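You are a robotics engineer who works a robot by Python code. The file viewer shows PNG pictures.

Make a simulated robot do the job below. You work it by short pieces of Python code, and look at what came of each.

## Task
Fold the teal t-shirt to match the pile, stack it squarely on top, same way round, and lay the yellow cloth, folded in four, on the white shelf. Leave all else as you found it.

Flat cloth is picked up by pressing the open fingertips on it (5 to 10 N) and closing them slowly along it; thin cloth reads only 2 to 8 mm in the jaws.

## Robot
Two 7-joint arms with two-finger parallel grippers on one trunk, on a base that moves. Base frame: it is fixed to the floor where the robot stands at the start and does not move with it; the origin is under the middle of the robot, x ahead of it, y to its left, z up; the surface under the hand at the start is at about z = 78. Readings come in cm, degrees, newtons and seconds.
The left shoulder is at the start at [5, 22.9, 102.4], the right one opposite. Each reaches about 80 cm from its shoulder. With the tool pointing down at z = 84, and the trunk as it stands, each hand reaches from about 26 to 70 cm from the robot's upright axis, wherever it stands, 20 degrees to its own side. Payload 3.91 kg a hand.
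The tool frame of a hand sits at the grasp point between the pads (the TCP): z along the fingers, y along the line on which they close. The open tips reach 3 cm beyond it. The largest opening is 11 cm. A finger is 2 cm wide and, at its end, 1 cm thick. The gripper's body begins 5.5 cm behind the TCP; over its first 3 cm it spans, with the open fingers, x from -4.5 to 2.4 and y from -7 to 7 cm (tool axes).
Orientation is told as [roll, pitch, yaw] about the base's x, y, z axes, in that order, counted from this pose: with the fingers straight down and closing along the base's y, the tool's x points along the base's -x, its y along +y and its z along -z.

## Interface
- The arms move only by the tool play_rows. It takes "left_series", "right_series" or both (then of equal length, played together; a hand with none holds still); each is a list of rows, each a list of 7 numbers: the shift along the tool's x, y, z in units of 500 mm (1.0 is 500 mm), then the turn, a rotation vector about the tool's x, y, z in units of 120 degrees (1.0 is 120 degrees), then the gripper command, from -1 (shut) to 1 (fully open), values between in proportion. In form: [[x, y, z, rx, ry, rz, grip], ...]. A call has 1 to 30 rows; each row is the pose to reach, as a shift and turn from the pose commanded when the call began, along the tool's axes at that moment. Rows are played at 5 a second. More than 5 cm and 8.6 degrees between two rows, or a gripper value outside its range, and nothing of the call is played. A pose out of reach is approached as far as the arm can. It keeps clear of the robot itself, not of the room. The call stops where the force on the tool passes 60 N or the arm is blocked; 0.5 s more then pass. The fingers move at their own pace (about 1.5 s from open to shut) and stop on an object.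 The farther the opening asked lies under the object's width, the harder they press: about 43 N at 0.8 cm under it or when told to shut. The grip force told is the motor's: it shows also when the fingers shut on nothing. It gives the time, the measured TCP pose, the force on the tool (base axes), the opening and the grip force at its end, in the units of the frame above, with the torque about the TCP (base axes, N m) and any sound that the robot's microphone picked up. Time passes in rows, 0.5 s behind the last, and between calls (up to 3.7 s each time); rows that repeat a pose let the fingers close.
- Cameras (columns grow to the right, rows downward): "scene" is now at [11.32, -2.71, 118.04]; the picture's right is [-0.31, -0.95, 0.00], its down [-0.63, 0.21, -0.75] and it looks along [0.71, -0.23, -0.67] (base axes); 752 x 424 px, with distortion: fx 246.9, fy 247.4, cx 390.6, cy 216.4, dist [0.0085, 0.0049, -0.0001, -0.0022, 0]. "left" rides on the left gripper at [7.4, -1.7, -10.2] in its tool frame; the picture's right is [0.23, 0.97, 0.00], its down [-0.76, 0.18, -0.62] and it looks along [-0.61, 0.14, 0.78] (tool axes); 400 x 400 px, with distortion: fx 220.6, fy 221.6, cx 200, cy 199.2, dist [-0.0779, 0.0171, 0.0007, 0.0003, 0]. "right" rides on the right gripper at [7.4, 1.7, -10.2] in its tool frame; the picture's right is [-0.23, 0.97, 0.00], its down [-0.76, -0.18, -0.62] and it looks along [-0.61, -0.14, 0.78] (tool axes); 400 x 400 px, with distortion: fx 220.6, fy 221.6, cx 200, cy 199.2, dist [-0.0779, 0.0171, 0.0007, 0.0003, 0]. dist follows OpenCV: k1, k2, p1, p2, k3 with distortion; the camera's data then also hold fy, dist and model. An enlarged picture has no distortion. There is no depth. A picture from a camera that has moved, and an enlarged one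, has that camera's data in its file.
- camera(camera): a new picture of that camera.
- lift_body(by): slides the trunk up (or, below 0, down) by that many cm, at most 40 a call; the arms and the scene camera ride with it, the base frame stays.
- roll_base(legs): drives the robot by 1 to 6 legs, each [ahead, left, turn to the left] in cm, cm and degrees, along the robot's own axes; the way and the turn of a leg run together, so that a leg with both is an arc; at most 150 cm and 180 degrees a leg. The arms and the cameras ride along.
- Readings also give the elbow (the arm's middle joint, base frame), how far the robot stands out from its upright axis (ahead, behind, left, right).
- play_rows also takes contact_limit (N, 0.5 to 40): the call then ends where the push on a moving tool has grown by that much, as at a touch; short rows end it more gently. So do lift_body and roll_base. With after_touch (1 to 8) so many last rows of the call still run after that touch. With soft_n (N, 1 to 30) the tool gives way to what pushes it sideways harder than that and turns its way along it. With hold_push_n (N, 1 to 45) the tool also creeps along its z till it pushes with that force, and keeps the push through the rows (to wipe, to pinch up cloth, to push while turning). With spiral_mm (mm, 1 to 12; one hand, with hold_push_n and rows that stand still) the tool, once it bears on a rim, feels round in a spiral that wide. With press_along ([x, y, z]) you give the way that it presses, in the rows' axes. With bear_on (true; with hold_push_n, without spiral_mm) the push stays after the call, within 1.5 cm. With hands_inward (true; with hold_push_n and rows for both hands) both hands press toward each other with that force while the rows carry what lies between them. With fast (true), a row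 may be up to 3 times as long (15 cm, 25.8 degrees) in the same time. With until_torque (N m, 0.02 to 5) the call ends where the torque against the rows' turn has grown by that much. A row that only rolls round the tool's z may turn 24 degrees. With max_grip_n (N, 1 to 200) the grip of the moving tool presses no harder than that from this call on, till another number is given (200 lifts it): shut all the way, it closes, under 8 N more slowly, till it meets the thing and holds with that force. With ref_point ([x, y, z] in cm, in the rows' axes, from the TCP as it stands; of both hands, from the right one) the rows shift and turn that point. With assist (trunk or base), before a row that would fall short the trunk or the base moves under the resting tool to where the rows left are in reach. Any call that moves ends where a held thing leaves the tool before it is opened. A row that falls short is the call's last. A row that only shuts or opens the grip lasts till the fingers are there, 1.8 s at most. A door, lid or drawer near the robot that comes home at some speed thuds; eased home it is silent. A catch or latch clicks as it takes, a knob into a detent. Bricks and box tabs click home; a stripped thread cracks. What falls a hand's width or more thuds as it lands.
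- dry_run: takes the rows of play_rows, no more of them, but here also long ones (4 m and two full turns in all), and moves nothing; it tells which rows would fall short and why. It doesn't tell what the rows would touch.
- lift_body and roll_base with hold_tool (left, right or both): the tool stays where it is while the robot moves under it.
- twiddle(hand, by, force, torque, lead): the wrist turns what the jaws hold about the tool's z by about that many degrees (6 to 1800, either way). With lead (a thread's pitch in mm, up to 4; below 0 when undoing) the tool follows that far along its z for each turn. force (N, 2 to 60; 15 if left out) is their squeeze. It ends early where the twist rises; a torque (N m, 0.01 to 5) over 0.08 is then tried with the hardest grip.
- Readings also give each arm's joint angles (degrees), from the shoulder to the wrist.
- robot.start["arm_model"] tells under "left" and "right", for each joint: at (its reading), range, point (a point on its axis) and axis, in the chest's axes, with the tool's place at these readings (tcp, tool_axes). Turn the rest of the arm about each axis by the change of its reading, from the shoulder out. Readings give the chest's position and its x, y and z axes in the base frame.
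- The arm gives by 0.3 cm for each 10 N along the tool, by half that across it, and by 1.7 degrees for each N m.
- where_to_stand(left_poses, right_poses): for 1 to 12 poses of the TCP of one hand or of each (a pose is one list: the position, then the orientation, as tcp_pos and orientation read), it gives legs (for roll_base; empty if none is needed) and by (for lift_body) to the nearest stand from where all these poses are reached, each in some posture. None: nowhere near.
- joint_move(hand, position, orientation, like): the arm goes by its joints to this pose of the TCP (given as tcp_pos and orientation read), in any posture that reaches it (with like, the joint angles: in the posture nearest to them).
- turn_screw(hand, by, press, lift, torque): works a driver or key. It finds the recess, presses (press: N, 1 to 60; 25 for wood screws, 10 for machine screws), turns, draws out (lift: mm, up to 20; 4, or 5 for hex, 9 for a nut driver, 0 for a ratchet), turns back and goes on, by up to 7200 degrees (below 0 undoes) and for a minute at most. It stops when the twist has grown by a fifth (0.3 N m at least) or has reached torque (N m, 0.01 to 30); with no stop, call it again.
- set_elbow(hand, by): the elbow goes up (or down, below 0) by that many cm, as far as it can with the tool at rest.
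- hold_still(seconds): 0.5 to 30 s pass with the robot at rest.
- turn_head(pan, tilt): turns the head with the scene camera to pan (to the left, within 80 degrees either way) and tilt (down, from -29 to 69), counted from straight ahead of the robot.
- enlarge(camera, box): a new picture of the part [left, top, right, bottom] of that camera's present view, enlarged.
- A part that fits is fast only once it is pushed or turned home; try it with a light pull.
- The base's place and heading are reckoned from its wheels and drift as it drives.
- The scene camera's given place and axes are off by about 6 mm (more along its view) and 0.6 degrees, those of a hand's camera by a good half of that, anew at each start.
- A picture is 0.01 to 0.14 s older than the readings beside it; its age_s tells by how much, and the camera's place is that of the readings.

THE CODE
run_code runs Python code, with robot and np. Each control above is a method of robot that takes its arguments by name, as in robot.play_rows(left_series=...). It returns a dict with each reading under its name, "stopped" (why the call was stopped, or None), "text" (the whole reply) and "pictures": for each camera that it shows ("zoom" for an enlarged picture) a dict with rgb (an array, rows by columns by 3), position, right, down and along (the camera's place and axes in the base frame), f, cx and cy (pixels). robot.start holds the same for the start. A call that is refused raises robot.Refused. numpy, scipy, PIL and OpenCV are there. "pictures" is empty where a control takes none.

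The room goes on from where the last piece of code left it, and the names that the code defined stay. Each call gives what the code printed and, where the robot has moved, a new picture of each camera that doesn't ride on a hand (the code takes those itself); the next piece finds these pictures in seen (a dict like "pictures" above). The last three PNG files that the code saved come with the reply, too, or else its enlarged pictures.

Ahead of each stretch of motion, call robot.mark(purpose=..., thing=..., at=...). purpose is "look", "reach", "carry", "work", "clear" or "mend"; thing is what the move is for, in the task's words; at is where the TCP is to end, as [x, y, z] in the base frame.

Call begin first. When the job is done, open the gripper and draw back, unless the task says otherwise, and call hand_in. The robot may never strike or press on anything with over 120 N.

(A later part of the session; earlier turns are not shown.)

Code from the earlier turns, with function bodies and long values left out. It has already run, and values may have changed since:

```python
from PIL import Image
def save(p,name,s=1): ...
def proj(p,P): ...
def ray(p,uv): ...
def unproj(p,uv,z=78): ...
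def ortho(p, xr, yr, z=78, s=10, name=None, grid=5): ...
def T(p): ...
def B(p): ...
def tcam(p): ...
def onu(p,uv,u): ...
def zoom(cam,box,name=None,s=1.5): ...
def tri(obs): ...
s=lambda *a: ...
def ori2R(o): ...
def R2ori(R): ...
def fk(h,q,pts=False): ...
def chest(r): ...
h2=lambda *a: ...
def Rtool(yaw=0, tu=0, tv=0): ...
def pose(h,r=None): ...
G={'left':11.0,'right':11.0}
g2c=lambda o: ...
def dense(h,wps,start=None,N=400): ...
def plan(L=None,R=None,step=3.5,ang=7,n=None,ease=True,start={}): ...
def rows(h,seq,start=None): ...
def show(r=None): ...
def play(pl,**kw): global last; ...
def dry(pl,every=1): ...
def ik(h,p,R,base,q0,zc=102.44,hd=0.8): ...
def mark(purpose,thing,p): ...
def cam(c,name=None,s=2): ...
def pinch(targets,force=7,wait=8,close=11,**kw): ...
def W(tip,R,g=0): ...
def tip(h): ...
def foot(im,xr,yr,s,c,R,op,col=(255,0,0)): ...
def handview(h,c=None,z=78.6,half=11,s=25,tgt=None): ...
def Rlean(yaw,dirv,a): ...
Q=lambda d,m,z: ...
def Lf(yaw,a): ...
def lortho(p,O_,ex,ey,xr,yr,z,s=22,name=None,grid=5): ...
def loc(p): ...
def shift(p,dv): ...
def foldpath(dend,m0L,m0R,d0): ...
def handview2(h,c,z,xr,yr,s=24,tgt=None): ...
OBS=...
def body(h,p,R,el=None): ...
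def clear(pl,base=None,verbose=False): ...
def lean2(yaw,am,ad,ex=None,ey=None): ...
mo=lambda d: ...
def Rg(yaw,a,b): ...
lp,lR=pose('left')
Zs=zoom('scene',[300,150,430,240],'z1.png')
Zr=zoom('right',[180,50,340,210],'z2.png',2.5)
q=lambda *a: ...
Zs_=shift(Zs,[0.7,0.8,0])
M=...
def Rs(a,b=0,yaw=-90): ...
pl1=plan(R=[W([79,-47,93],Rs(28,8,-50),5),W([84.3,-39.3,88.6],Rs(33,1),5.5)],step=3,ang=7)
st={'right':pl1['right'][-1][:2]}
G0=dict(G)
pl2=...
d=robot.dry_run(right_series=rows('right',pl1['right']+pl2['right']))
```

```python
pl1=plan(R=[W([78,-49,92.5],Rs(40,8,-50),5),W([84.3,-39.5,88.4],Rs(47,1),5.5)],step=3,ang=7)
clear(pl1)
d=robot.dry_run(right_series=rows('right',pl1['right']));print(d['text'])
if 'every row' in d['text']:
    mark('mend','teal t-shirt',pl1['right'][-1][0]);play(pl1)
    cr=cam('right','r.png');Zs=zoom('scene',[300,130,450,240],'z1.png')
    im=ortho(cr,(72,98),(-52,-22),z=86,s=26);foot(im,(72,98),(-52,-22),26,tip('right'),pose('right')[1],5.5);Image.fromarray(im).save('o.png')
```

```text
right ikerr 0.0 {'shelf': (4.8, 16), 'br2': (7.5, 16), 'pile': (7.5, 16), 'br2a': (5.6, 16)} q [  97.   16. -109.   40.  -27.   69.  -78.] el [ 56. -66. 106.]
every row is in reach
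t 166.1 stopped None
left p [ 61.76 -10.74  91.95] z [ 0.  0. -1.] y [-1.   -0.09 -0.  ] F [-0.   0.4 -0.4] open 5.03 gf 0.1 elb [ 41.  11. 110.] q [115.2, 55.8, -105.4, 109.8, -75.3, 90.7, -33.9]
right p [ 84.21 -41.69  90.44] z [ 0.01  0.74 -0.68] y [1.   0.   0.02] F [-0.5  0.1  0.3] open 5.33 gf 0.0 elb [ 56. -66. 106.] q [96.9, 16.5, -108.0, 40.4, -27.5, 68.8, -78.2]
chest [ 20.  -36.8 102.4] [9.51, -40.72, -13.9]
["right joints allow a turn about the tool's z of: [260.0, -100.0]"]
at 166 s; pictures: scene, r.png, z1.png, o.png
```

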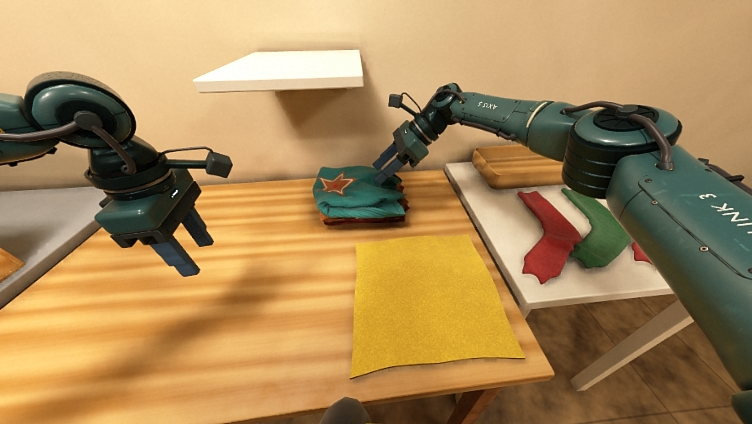

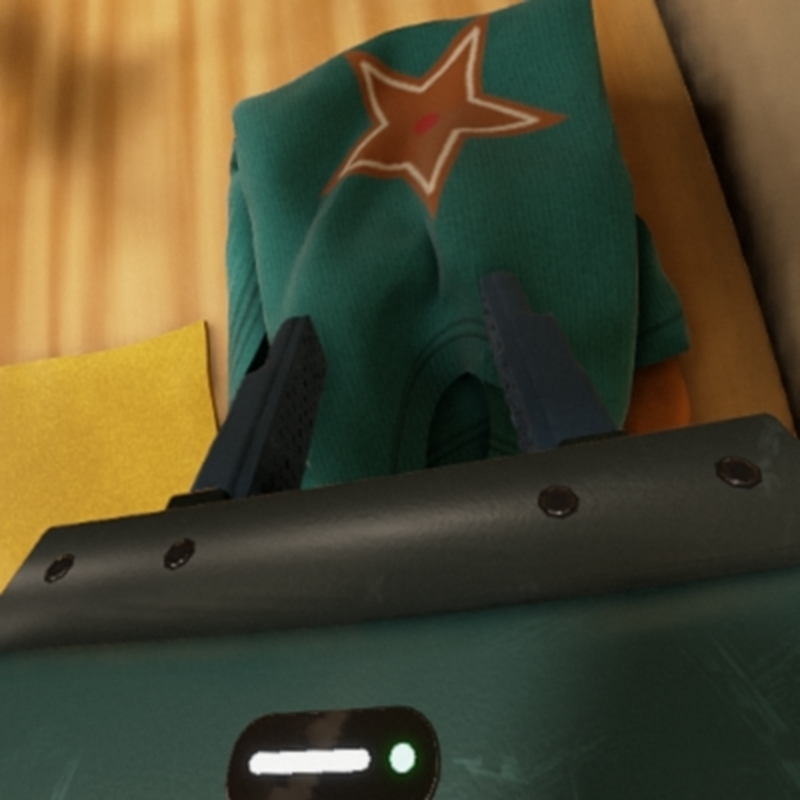

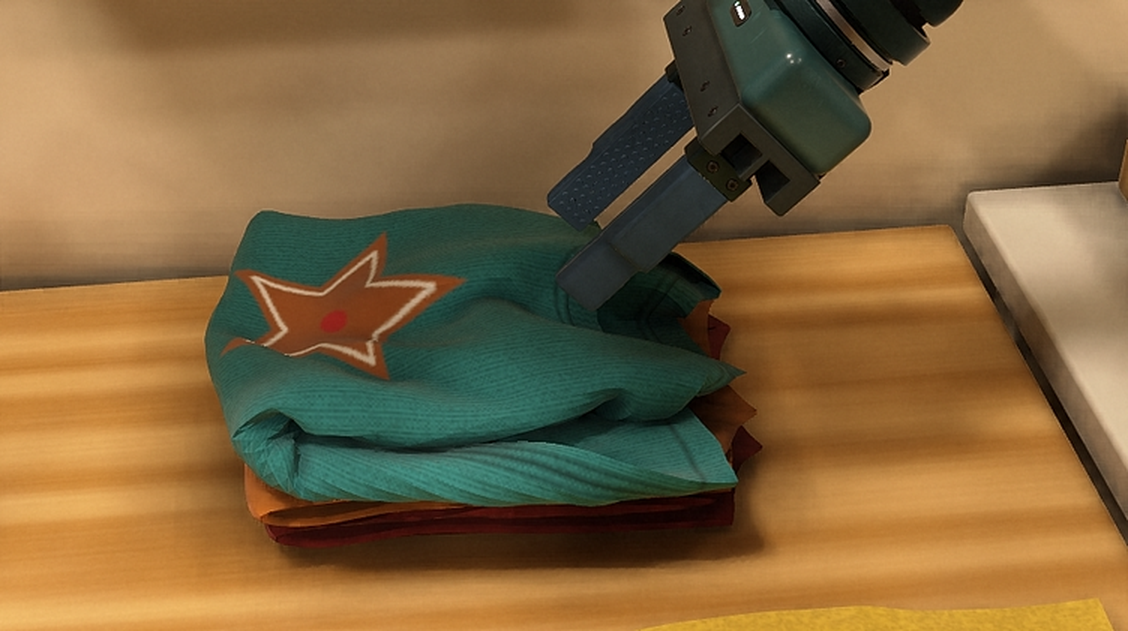

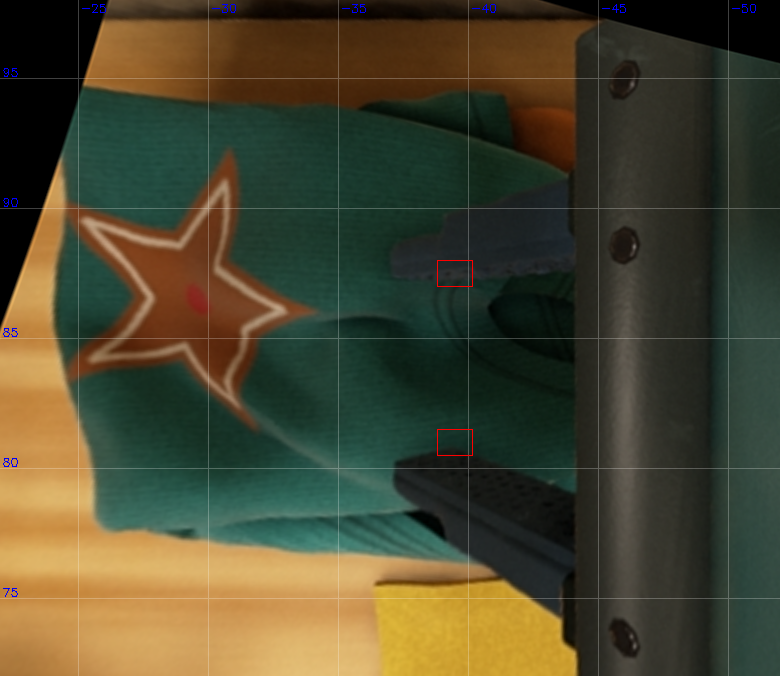

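```python
pl2=plan(R=[W([84.3,-39.8,86.3],Rs(47,1),6.1),W([84.5,-40,84.2],Rs(47,1),7.8),W([84.7,-40,84.0],Rs(47,1),9.2),W([85.0,-40,84.0],Rs(47,1),11)],step=0.7,n=16)
play(pl2)
cr=cam('right','r.png');Zs=zoom('scene',[300,130,450,240],'z1.png')
ortho(cr,(72,98),(-52,-22),z=84.5,s=26,name='o.png');
```

```text
t 169.7 stopped None
left p [ 61.75 -10.73  91.95] z [ 0.  0. -1.] y [-1.   -0.09 -0.  ] F [ 0.1  0.2 -0.5] open 5.03 gf 0.0 elb [ 41.  11. 110.] q [115.2, 55.8, -105.4, 109.8, -75.3, 90.7, -33.9]
right p [ 85.   -42.2   86.09] z [ 0.02  0.73 -0.68] y [1.   0.   0.02] F [-1.   0.   1.3] open 10.95 gf 0.2 elb [ 56. -65. 103.] q [91.7, 14.6, -107.2, 35.1, -28.5, 68.6, -82.7]
chest [ 20.  -36.7 102.4] [9.51, -40.72, -13.9]
["right joints allow a turn about the tool's z of: [260.0, -90.0]"]
at 170 s; pictures: scene, r.png, z1.png, o.png
```

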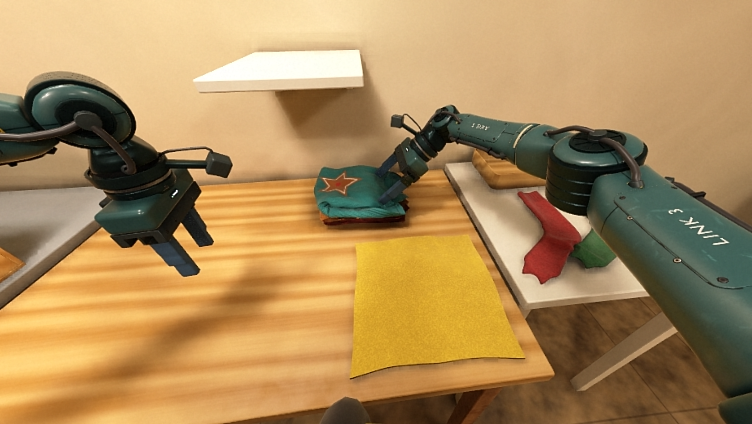

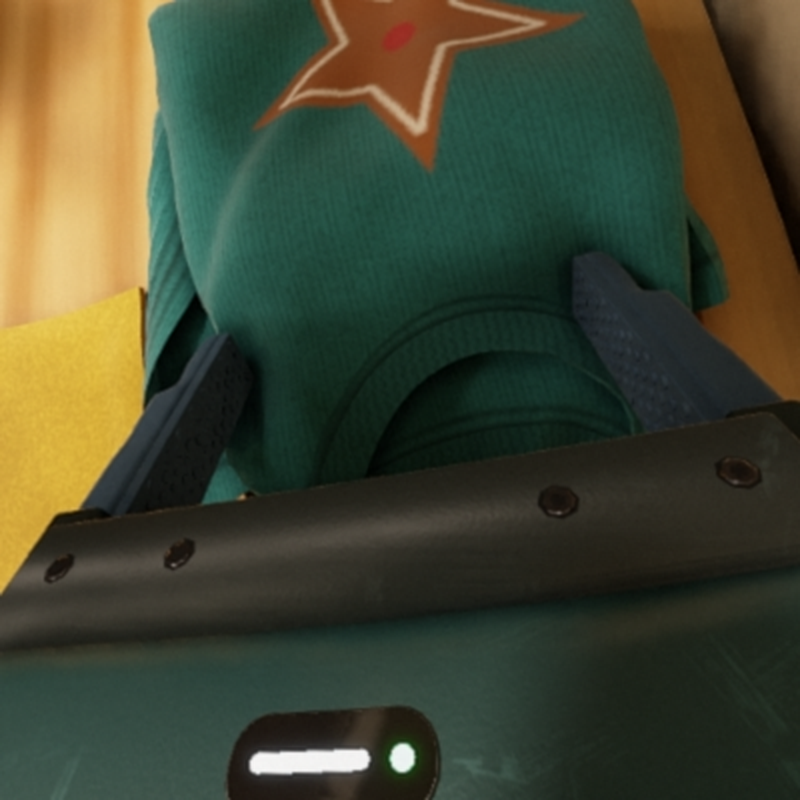

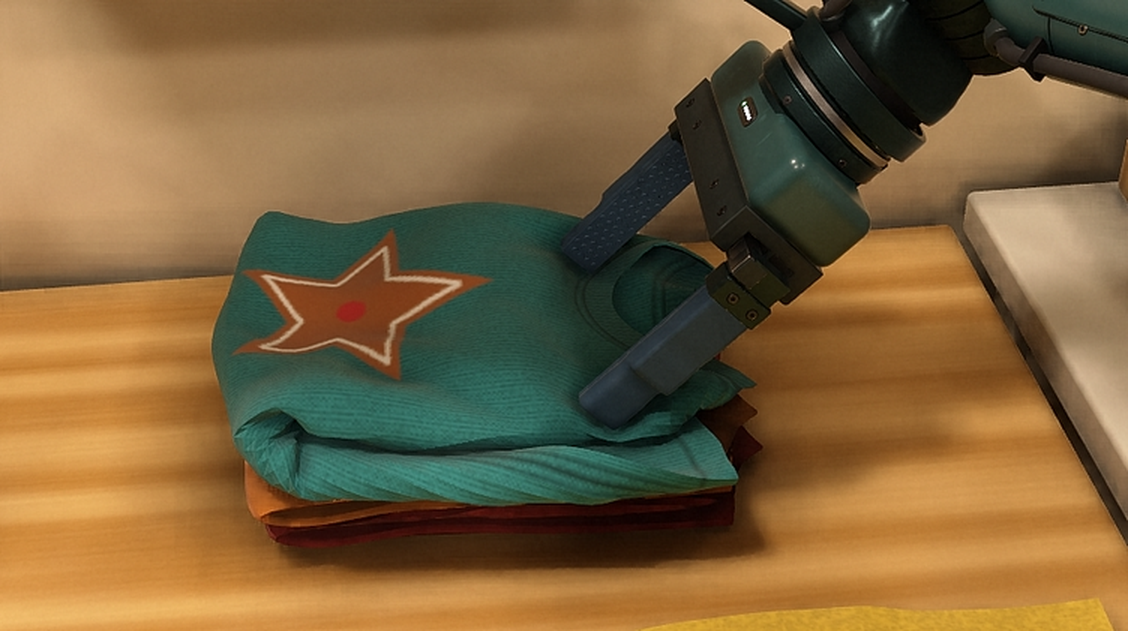

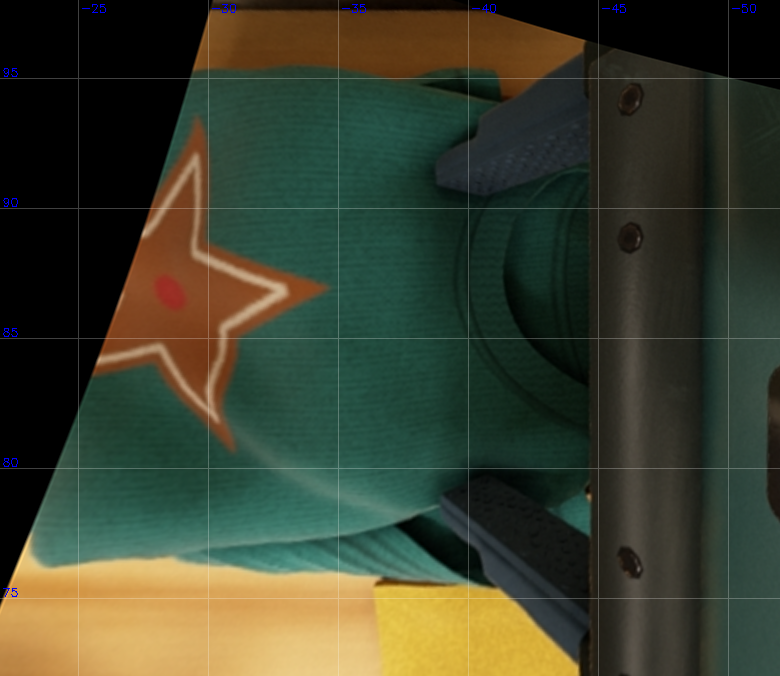

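```python
Zs_=shift(Zs,[0.7,0.8,0])
for nm,a,b in(('dot',s(351,311),h2(399,35)),('top',s(490,281),h2(431,171)),('far arm',s(392,229),h2(583,16)),('near arm',s(400,380),h2(253,129)),('near fold corner',s(233,438),h2(149,18))): print(nm,tri([(Zs_,a),(cr,b)]))
```

```text
dot (array([ 86.61, -29.54,  84.78]), [0.49, 0.49])
top (array([ 86.83, -35.75,  85.51]), [0.31, 0.31])
far arm (array([ 92.67, -31.27,  85.36]), [0.5, 0.5])
near arm (array([ 80.76, -31.84,  84.85]), [0.36, 0.36])
near fold corner (array([ 76.98, -25.68,  85.39]), [0.38, 0.38])
at 170 s; pictures: none, as the robot has not moved
```

```python
pl1=plan(R=[W([85,-40,86.9],Rs(48,1),11),W([85,-34,87.4],Rs(50,2),9.5),W([85.2,-29.3,87.0],Rs(50,3),9)],step=1.6)
st={'right':pl1['right'][-1][:2]};G0=dict(G);G.update(right=9)
pl2=plan(R=[W([85.2,-29,84.5],Rs(49,3),9.8),W([85.2,-29,83.7],Rs(49,3),11)],step=0.7,start=st,n=8);G.update(G0)
pl={'right':pl1['right']+pl2['right']};clear(pl)
d=robot.dry_run(right_series=rows('right',pl['right']));print(d['text'])
```

```text
right ikerr 0.0 {'shelf': (3.3, 6), 'br2': (3.2, 8), 'table': (7.4, 18), 'pile': (2.0, 18), 'br2a': (0.9, 8)} q [  89.   -2. -106.   21.  -28.   66.  -81.] el [ 56. -56. 101.]
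every row is in reach
at 174 s; pictures: scene
```

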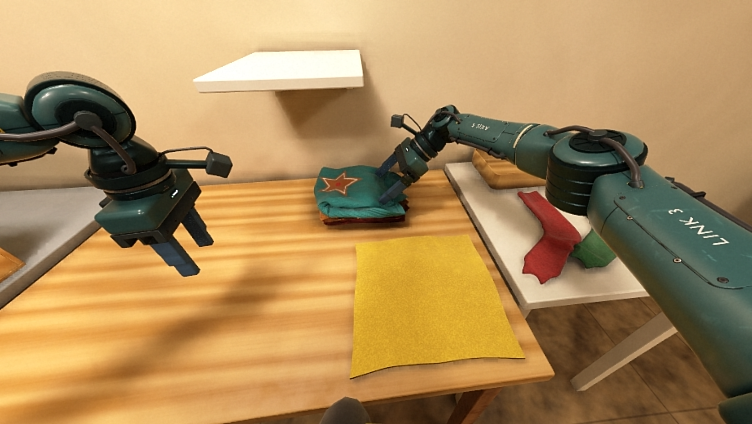

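```python
mark('mend','teal t-shirt',pl2['right'][-1][0]);play(pl1);play(pl2,contact_limit=6)
cr=cam('right','r.png');Zs=zoom('scene',[290,130,440,240],'z1.png')
```

```text
t 177.1 stopped None
left p [ 61.76 -10.73  91.95] z [ 0.  0. -1.] y [-1.   -0.09 -0.  ] F [-0.1  0.3 -0.5] open 5.03 gf 0.0 elb [ 41.  11. 110.] q [114.9, 55.9, -105.6, 110.0, -75.5, 90.4, -33.8]
right p [ 85.1  -31.61  88.87] z [ 0.03  0.76 -0.64] y [1.   0.   0.05] F [-0.9  0.1  0.1] open 9.16 gf 0.0 elb [ 56. -57. 103.] q [91.6, -0.2, -105.3, 23.7, -27.3, 66.7, -79.5]
chest [ 20.  -36.7 102.7] [9.51, -40.72, -13.9]
["right joints allow a turn about the tool's z of: [260.0, -90.0]"]
t 179.5 stopped stopped in row 8 (right hand): the force on the tool changed by as much as was asked; the commanded pose now lies on the row's line, as far along as the tool got
left p [ 61.75 -10.74  91.95] z [ 0.  0. -1.] y [-1.   -0.09 -0.  ] F [ 0.1  0.2 -0.3] open 5.03 gf 0.0 elb [ 41.  11. 110.] q [114.9, 55.9, -105.6, 110.0, -75.5, 90.4, -33.8]
right p [ 85.17 -31.25  86.24] z [ 0.03  0.76 -0.65] y [1.   0.   0.05] F [ 0.5 -0.2  3.1] open 10.98 gf 0.1 elb [ 56. -55. 101.] q [88.5, -2.8, -105.0, 19.0, -28.0, 67.2, -81.6]
chest [ 20.  -36.7 102.7] [9.51, -40.72, -13.9]
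["right joints allow a turn about the tool's z of: [260.0, -90.0]", "stopped in row 8 (right hand): the force on the tool changed by as much as was asked; the commanded pose now lies on the row's line, as far along as the tool got"]
at 180 s; pictures: scene, r.png, z1.png
```

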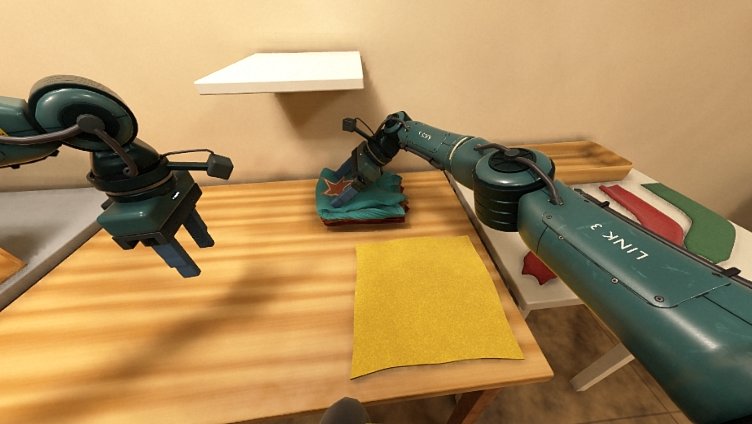

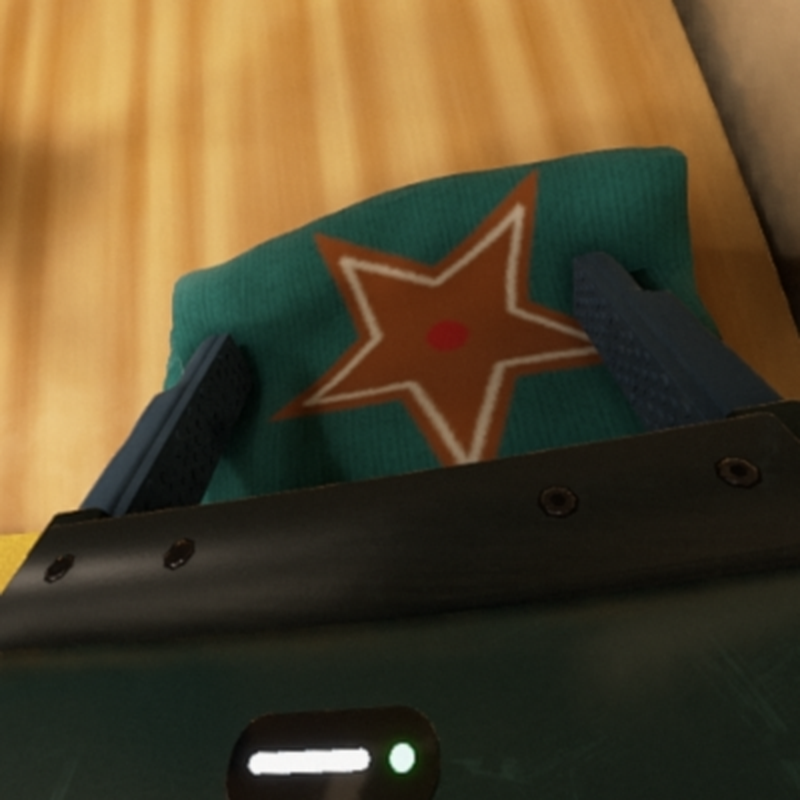

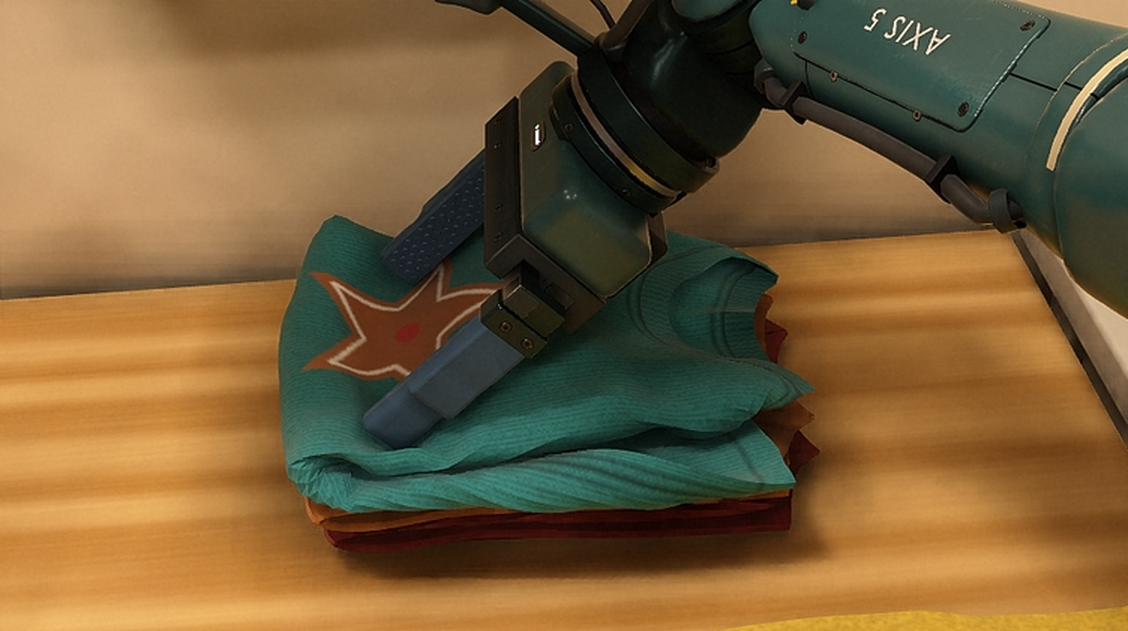

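```python
pl=plan(R=[W([85,-29.6,87.2],Rs(50,3),11),W([82,-38,89.5],Rs(50,3),10),W([73,-52,94],Rs(42,15),6)],step=3)
clear(pl)
mark('clear','teal t-shirt',pl['right'][-1][0]);play(pl)
cr=cam('right','r.png');Zs=zoom('scene',[300,150,430,240],'z1.png')
```

```text
right ikerr 0.0 {'shelf': (2.2, 2), 'br2': (3.3, 0), 'pile': (4.1, 0), 'br2a': (0.3, 2)} q [ 117.   55. -114.   94.  -44.   54.  -70.] el [ 44. -83. 111.]
t 182.3 stopped None
left p [ 61.76 -10.73  91.95] z [ 0.  0. -1.] y [-1.   -0.09 -0.  ] F [ 0.1  0.4 -0.3] open 5.03 gf 0.0 elb [ 41.  11. 110.] q [114.9, 55.9, -105.6, 110.0, -75.6, 90.4, -33.8]
right p [ 72.2  -53.91  96.06] z [ 0.2   0.67 -0.72] y [ 0.96 -0.01  0.26] F [-0.6 -0.1 -0.1] open 5.97 gf 0.0 elb [ 44. -84. 110.] q [116.3, 55.4, -113.3, 95.5, -45.5, 53.0, -68.4]
chest [ 20.  -36.7 102.8] [9.51, -40.72, -13.9]
["right joints allow a turn about the tool's z of: [260.0, -110.0]"]
at 182 s; pictures: scene, r.png, z1.png
```

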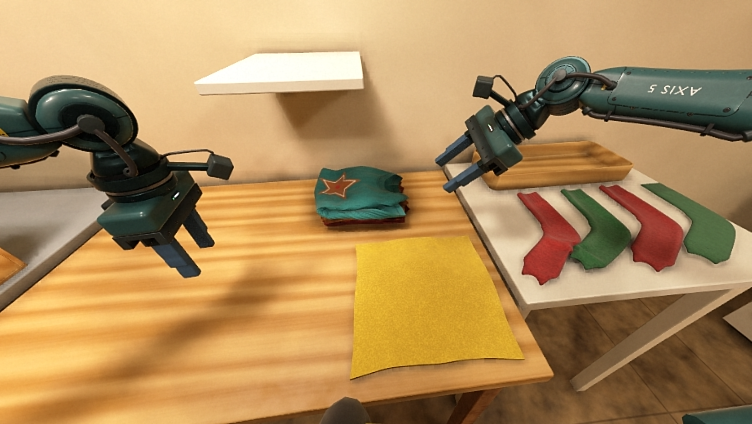

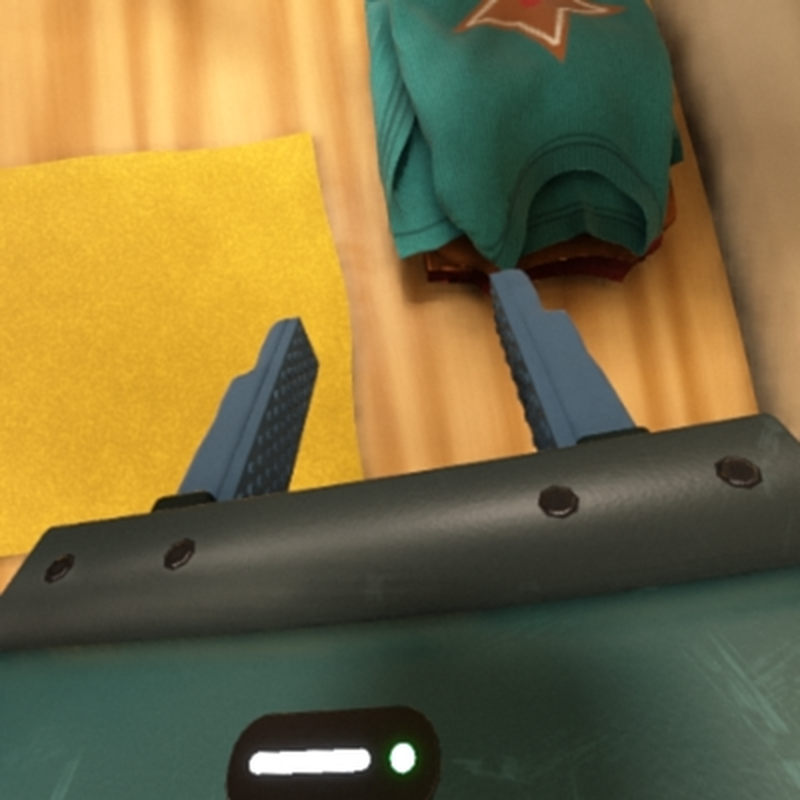

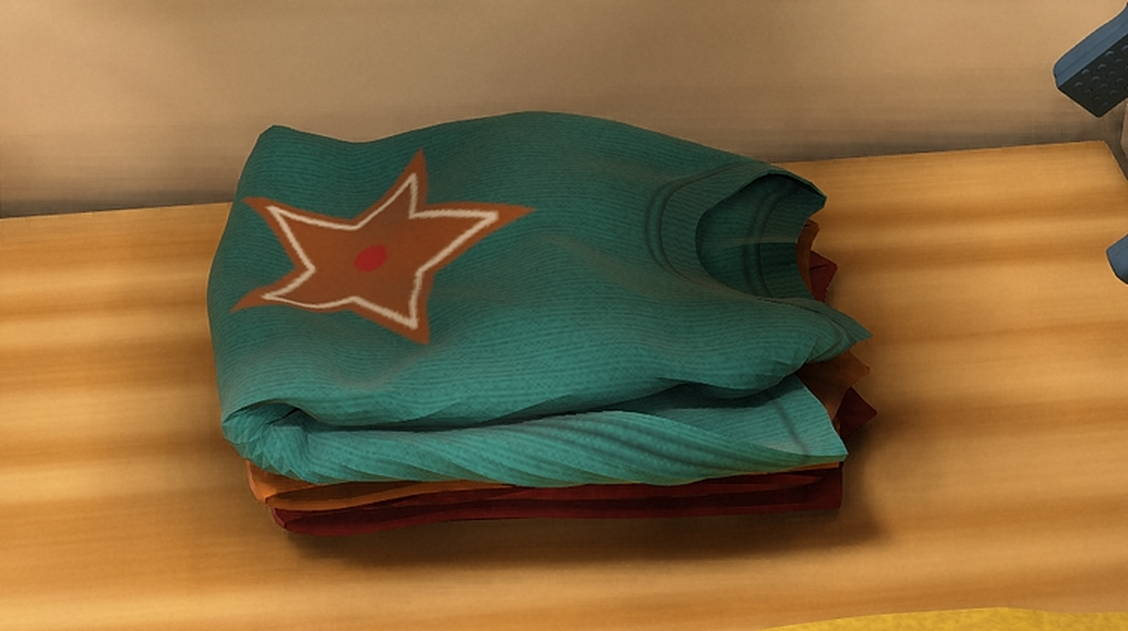

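```python
Zr=zoom('right',[170,0,360,160],'z2.png',2.5)
Zs_=shift(Zs,[0.7,0.8,0])
for nm,a,b in(('red corner',s(841,509),h2(428,281)),('red far neck',s(837,267),h2(622,281)),('hem corner',s(847,456),h2(399,259)),('far neck',s(827,199),h2(642,258)),('top',s(535,209),h2(560,63)),('near arm',s(428,345),h2(455,33)),('far arm',s(422,147),h2(627,9))): print(nm,tri([(Zs_,a),(cr,b)]))
ortho(cr,(70,100),(-52,-22),z=83,s=26,name='o.png');
```

```text
red corner (array([ 77.58, -45.31,  78.32]), [0.34, 0.34])
red far neck (array([ 92.13, -47.41,  78.85]), [0.45, 0.45])
hem corner (array([ 75.07, -45.07,  82.75]), [0.2, 0.2])
far neck (array([ 91.46, -46.89,  82.47]), [0.31, 0.31])
top (array([ 86.21, -35.47,  86.18]), [0.41, 0.41])
near arm (array([ 80.74, -31.58,  84.55]), [0.48, 0.48])
far arm (array([ 92.19, -31.27,  85.69]), [0.51, 0.51])
at 182 s; pictures: z2.png, o.png
```

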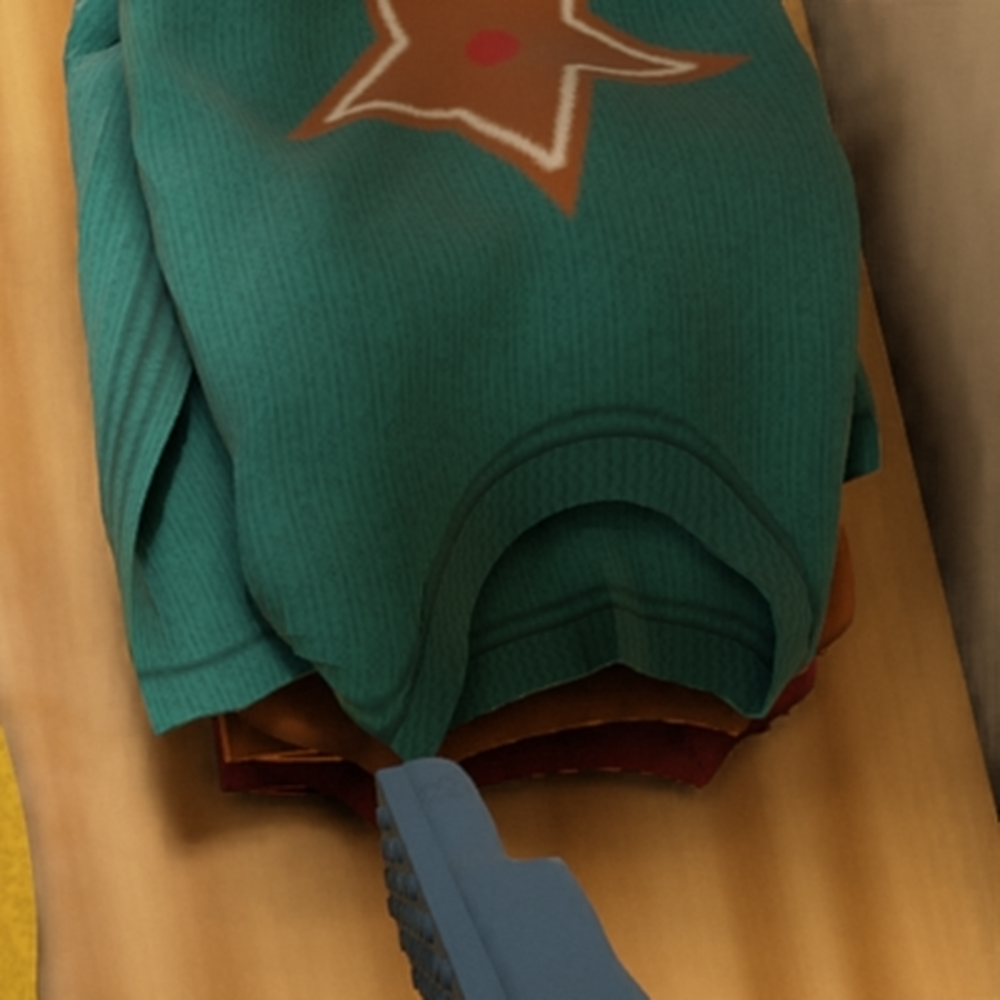

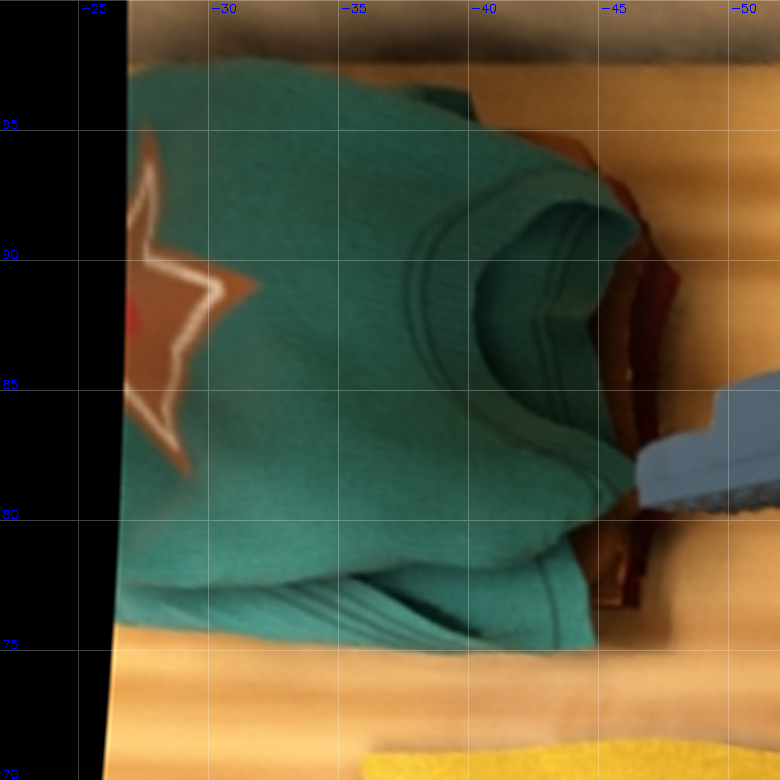

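```python
pl1=plan(R=[W([70,-44,87],Rs(41,5),5),W([69.3,-38,81.4],Rs(40,0),5)],step=3)
st={'right':pl1['right'][-1][:2]};G0=dict(G);G.update(right=5)
pl2=plan(R=[W([72.7,-38,81.4],Rs(40,0),5)],start=st,n=7);G.update(G0)
clear({'right':pl1['right']+pl2['right']})
print(min(min(np.linalg.norm(x-y)-r1-r2 for x,r1 in body('left',lp,lR) for y,r2 in body('right',b[0],b[1])) for b in pl1['right']))
mark('mend','teal t-shirt',pl2['right'][-1][0]);play(pl1)
cr=cam('right','r.png');Zs=zoom('scene',[300,150,450,260],'z1.png')
im=ortho(cr,(62,88),(-52,-22),z=82.5,s=26);foot(im,(62,88),(-52,-22),26,tip('right'),pose('right')[1],5);Image.fromarray(im).save('o.png')
```

```text
right ikerr 0.0 {'table': (6.9, 8), 'pile': (1.5, 8)} q [ 101.   31. -115.   84.  -43.   45.  -59.] el [ 53. -73. 107.]
18.902489661904312
t 184.6 stopped None
left p [ 61.76 -10.73  91.95] z [ 0.  0. -1.] y [-1.   -0.09 -0.  ] F [-0.2  0.4  0. ] open 5.03 gf 0.0 elb [ 41.  11. 110.] q [114.9, 55.9, -105.6, 110.0, -75.6, 90.3, -33.8]
right p [ 69.27 -39.96  83.72] z [ 0.    0.64 -0.77] y [1. 0. 0.] F [-0.6  0.3  0.2] open 5.17 gf 0.1 elb [ 52. -74. 109.] q [104.8, 33.3, -119.0, 93.8, -44.7, 39.4, -54.4]
chest [ 20.  -36.7 102.8] [9.51, -40.72, -13.9]
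["right joints allow a turn about the tool's z of: [260.0, -130.0]"]
at 185 s; pictures: scene, r.png, z1.png, o.png
```

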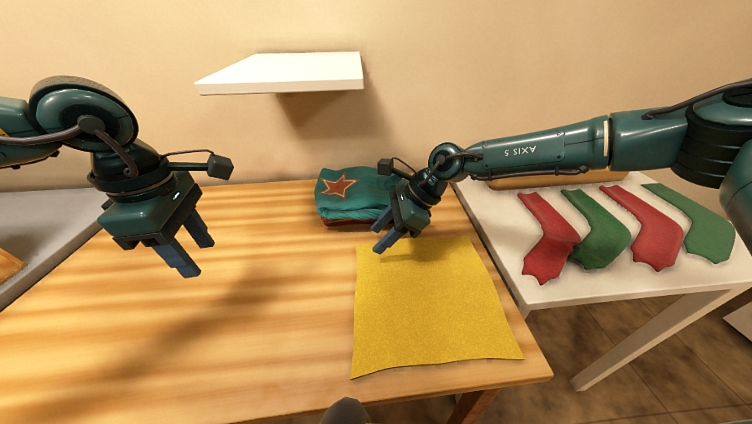

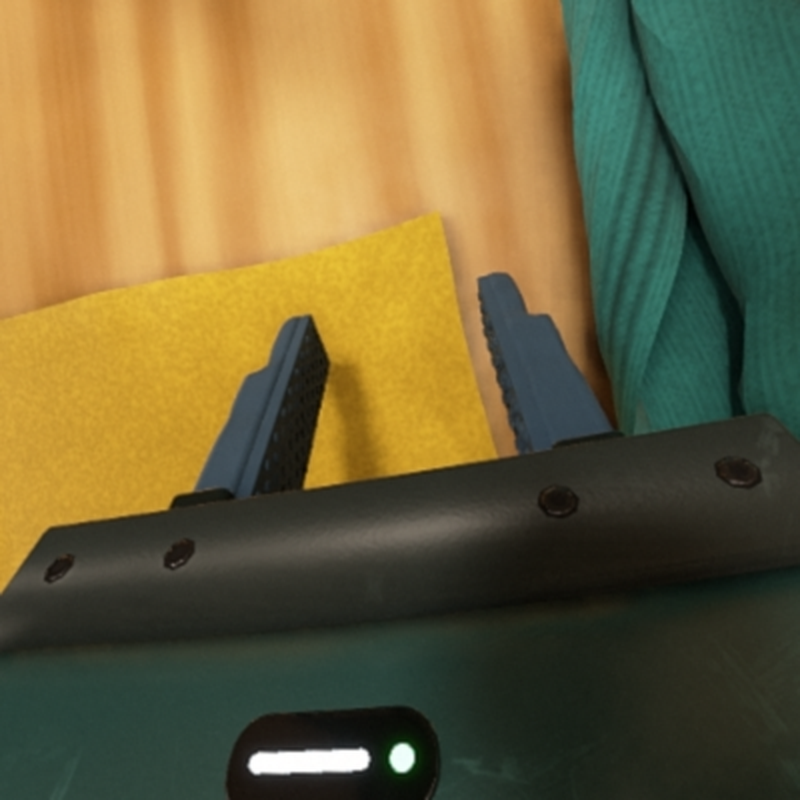

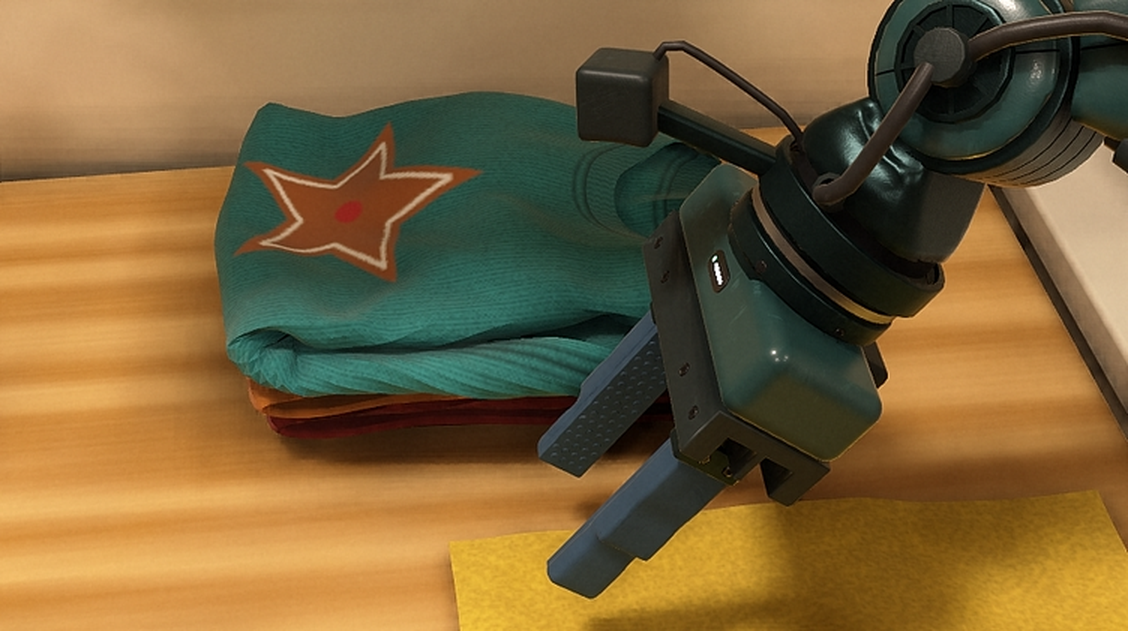

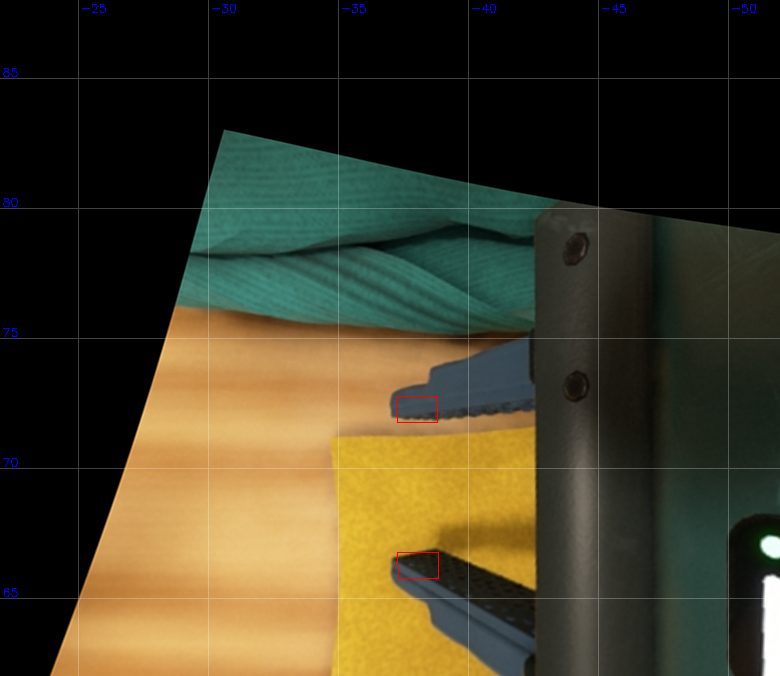

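```python
pl2=plan(R=[W([72.8,-38.3,81.6],Rs(40,0),5)],n=7)
play(pl2,contact_limit=2.5)
cr=cam('right','r.png');Zs=zoom('scene',[300,150,450,260],'z1.png')
im=ortho(cr,(62,88),(-52,-22),z=82.5,s=26);Image.fromarray(im).save('o.png')
```

```text
t 186.6 stopped None
left p [ 61.76 -10.73  91.95] z [ 0.  0. -1.] y [-1.   -0.09 -0.  ] F [-0.2  0.1 -0.2] open 5.03 gf 0.1 elb [ 41.  11. 110.] q [114.9, 55.9, -105.6, 110.0, -75.6, 90.3, -33.8]
right p [ 72.83 -40.24  83.86] z [-0.01  0.64 -0.76] y [ 1.    0.   -0.01] F [-1.1 -0.2  0.4] open 5.17 gf 0.1 elb [ 53. -73. 107.] q [101.0, 30.9, -115.2, 83.6, -41.9, 45.4, -59.7]
chest [ 20.  -36.7 102.8] [9.51, -40.72, -13.9]
["right joints allow a turn about the tool's z of: [260.0, -120.0]"]
at 187 s; pictures: scene, r.png, z1.png, o.png
```

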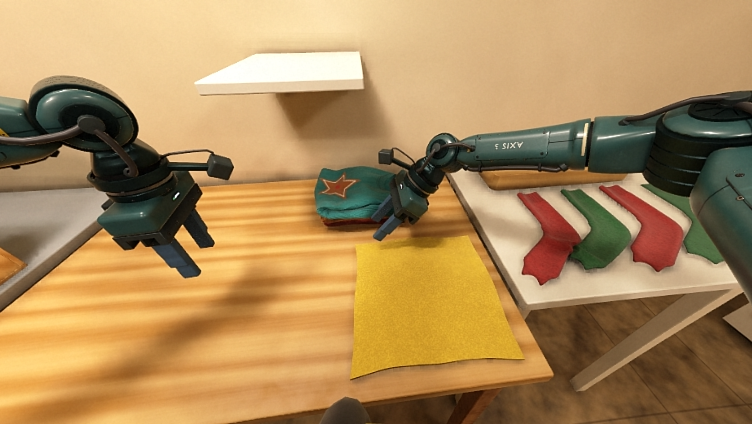

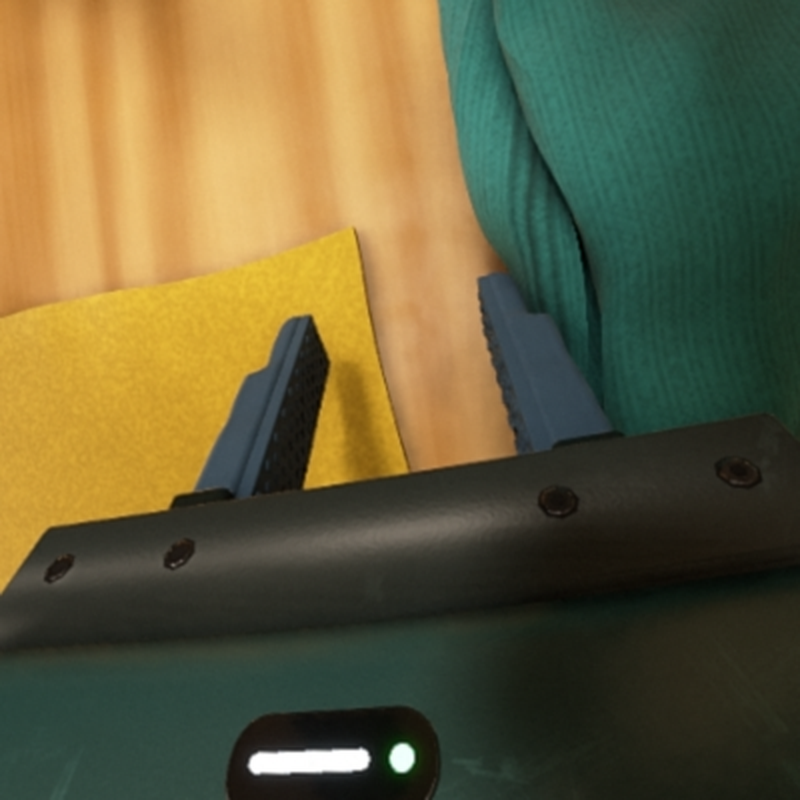

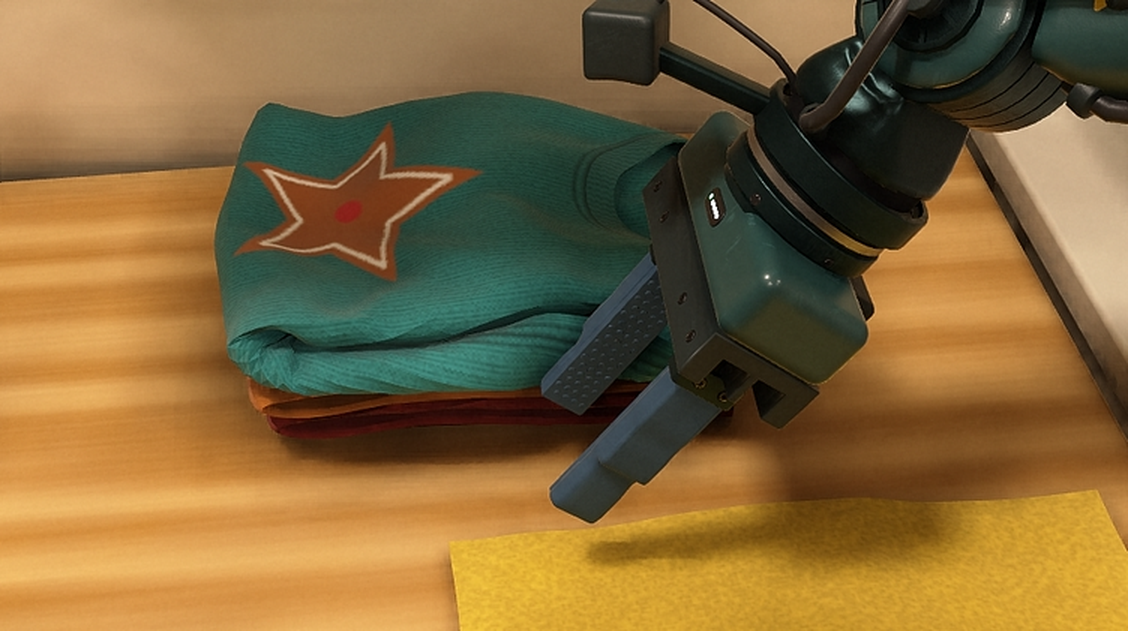

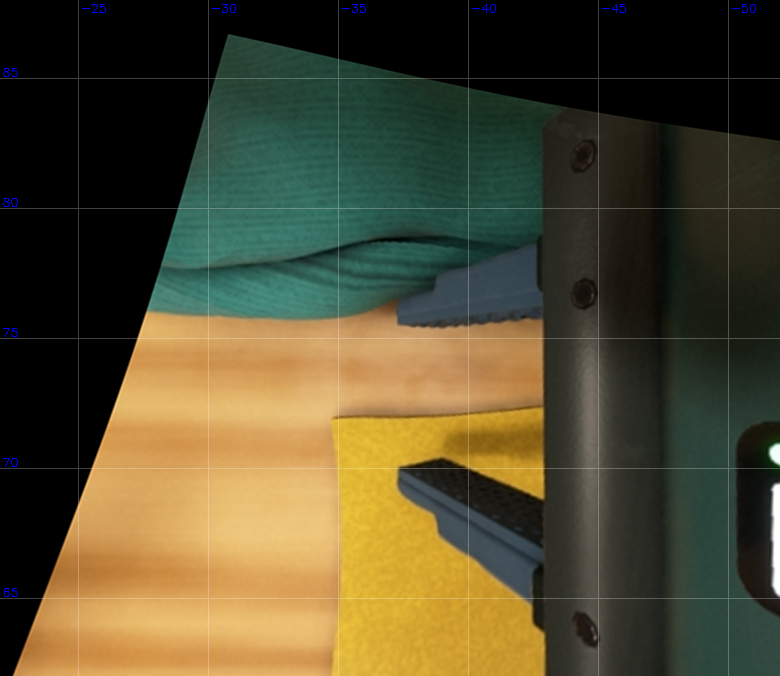

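```python
print(unproj(cr,h2(353,228),78.4).round(1))
RyR=Rtool(-90,12,0);RyL=Rtool(90,-12,0)
pl=plan(R=[W([69.5,-40,83],Rs(38,0),4.8),W([62,-52,85.5],Rs(22,0),4.2),W([58.3,-57.8,80.3],RyR,4)],
        L=[W([61,-15,88],Rtool(94,-3),4.8),W([59.5,-27,85],Rtool(91,-9),4.2),W([58.3,-35.3,80.5],RyL,4)],step=2.8)
clear(pl)
print([round(float(min(np.linalg.norm(x-y)-r1-r2 for x,r1 in body('left',a[0],a[1]) for y,r2 in body('right',b[0],b[1]))),1) for a,b in zip(pl['left'],pl['right'])])
d=robot.dry_run(left_series=rows('left',pl['left']),right_series=rows('right',pl['right']));print(d['text'])
```

```text
[[ 71.1 -32.9  78.4]]
left ikerr 0.0 {} q [ 102.   25. -104.  111.  -82.   66.   -8.] el [ 53.  -2. 108.]
right ikerr 0.0 {'table': (7.6, 0), 'wtab': (6.7, 11), 'pile': (2.3, 0)} q [ 131.   56. -141.  122.  -71.   56.  -38.] el [ 41. -84. 114.]
[19.2, 17.1, 15.4, 14.3, 13.7, 13.3, 12.7, 11.7, 10.5, 9.2, 8.1, 7.6]
every row is in reach
at 187 s; pictures: scene
```

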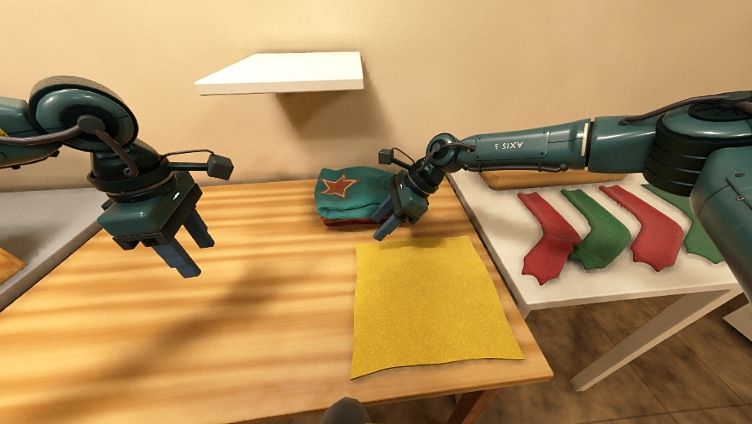

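```python
Zy=zoom('scene',[335,225,545,390])
RyR=Rtool(-90,9,0);RyL=Rtool(90,-9,0)
pl=plan(R=[W([69.5,-40,83],Rs(38,0),4.8),W([62,-52,85.5],Rs(20,0),4.2),W([58.3,-57.8,80.3],RyR,4)],
        L=[W([61,-15,88],Rtool(94,-3),4.8),W([59.5,-27,85],Rtool(91,-7),4.2),W([58.3,-35.3,80.5],RyL,4)],step=2.8)
mark('reach','yellow cloth',pl['left'][-1][0]);play(pl)
cl=cam('left');cr=cam('right')
xr=(42,76);yr=(-64,-29)
a=ortho(shift(Zy,[0.7,0.8,0]),xr,yr,z=78.3,s=18)
b=ortho(cl,xr,yr,z=78.5,s=18);foot(b,xr,yr,18,tip('left'),pose('left')[1],4)
c=ortho(cr,xr,yr,z=78.3,s=18);foot(c,xr,yr,18,tip('right'),pose('right')[1],4)
Image.fromarray(np.hstack([b,c])).save('o.png');Image.fromarray(a).save('o2.png')
Zs=zoom('scene',[300,150,430,240],'z1.png')
```

```text
t 189.4 stopped None
left p [ 58.31 -34.89  83.48] z [ 0.   -0.16 -0.99] y [-1. -0.  0.] F [ 0.   0.2 -0.4] open 4.12 gf 0.1 elb [ 53.  -3. 108.] q [102.3, 22.5, -104.3, 109.6, -81.2, 68.4, -6.8]
right p [ 58.17 -58.19  83.21] z [-0.    0.16 -0.99] y [ 1. -0. -0.] F [-0.3  0.1  0.3] open 3.98 gf 0.1 elb [ 42. -85. 110.] q [118.2, 59.7, -124.8, 122.7, -78.3, 66.6, -32.3]
chest [ 20.  -36.7 102.8] [9.51, -40.72, -13.9]
["left joints allow a turn about the tool's z of: [160.0, -220.0]", "right joints allow a turn about the tool's z of: [210.0, -140.0]"]
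at 189 s; pictures: scene, o.png, o2.png, z1.png
```

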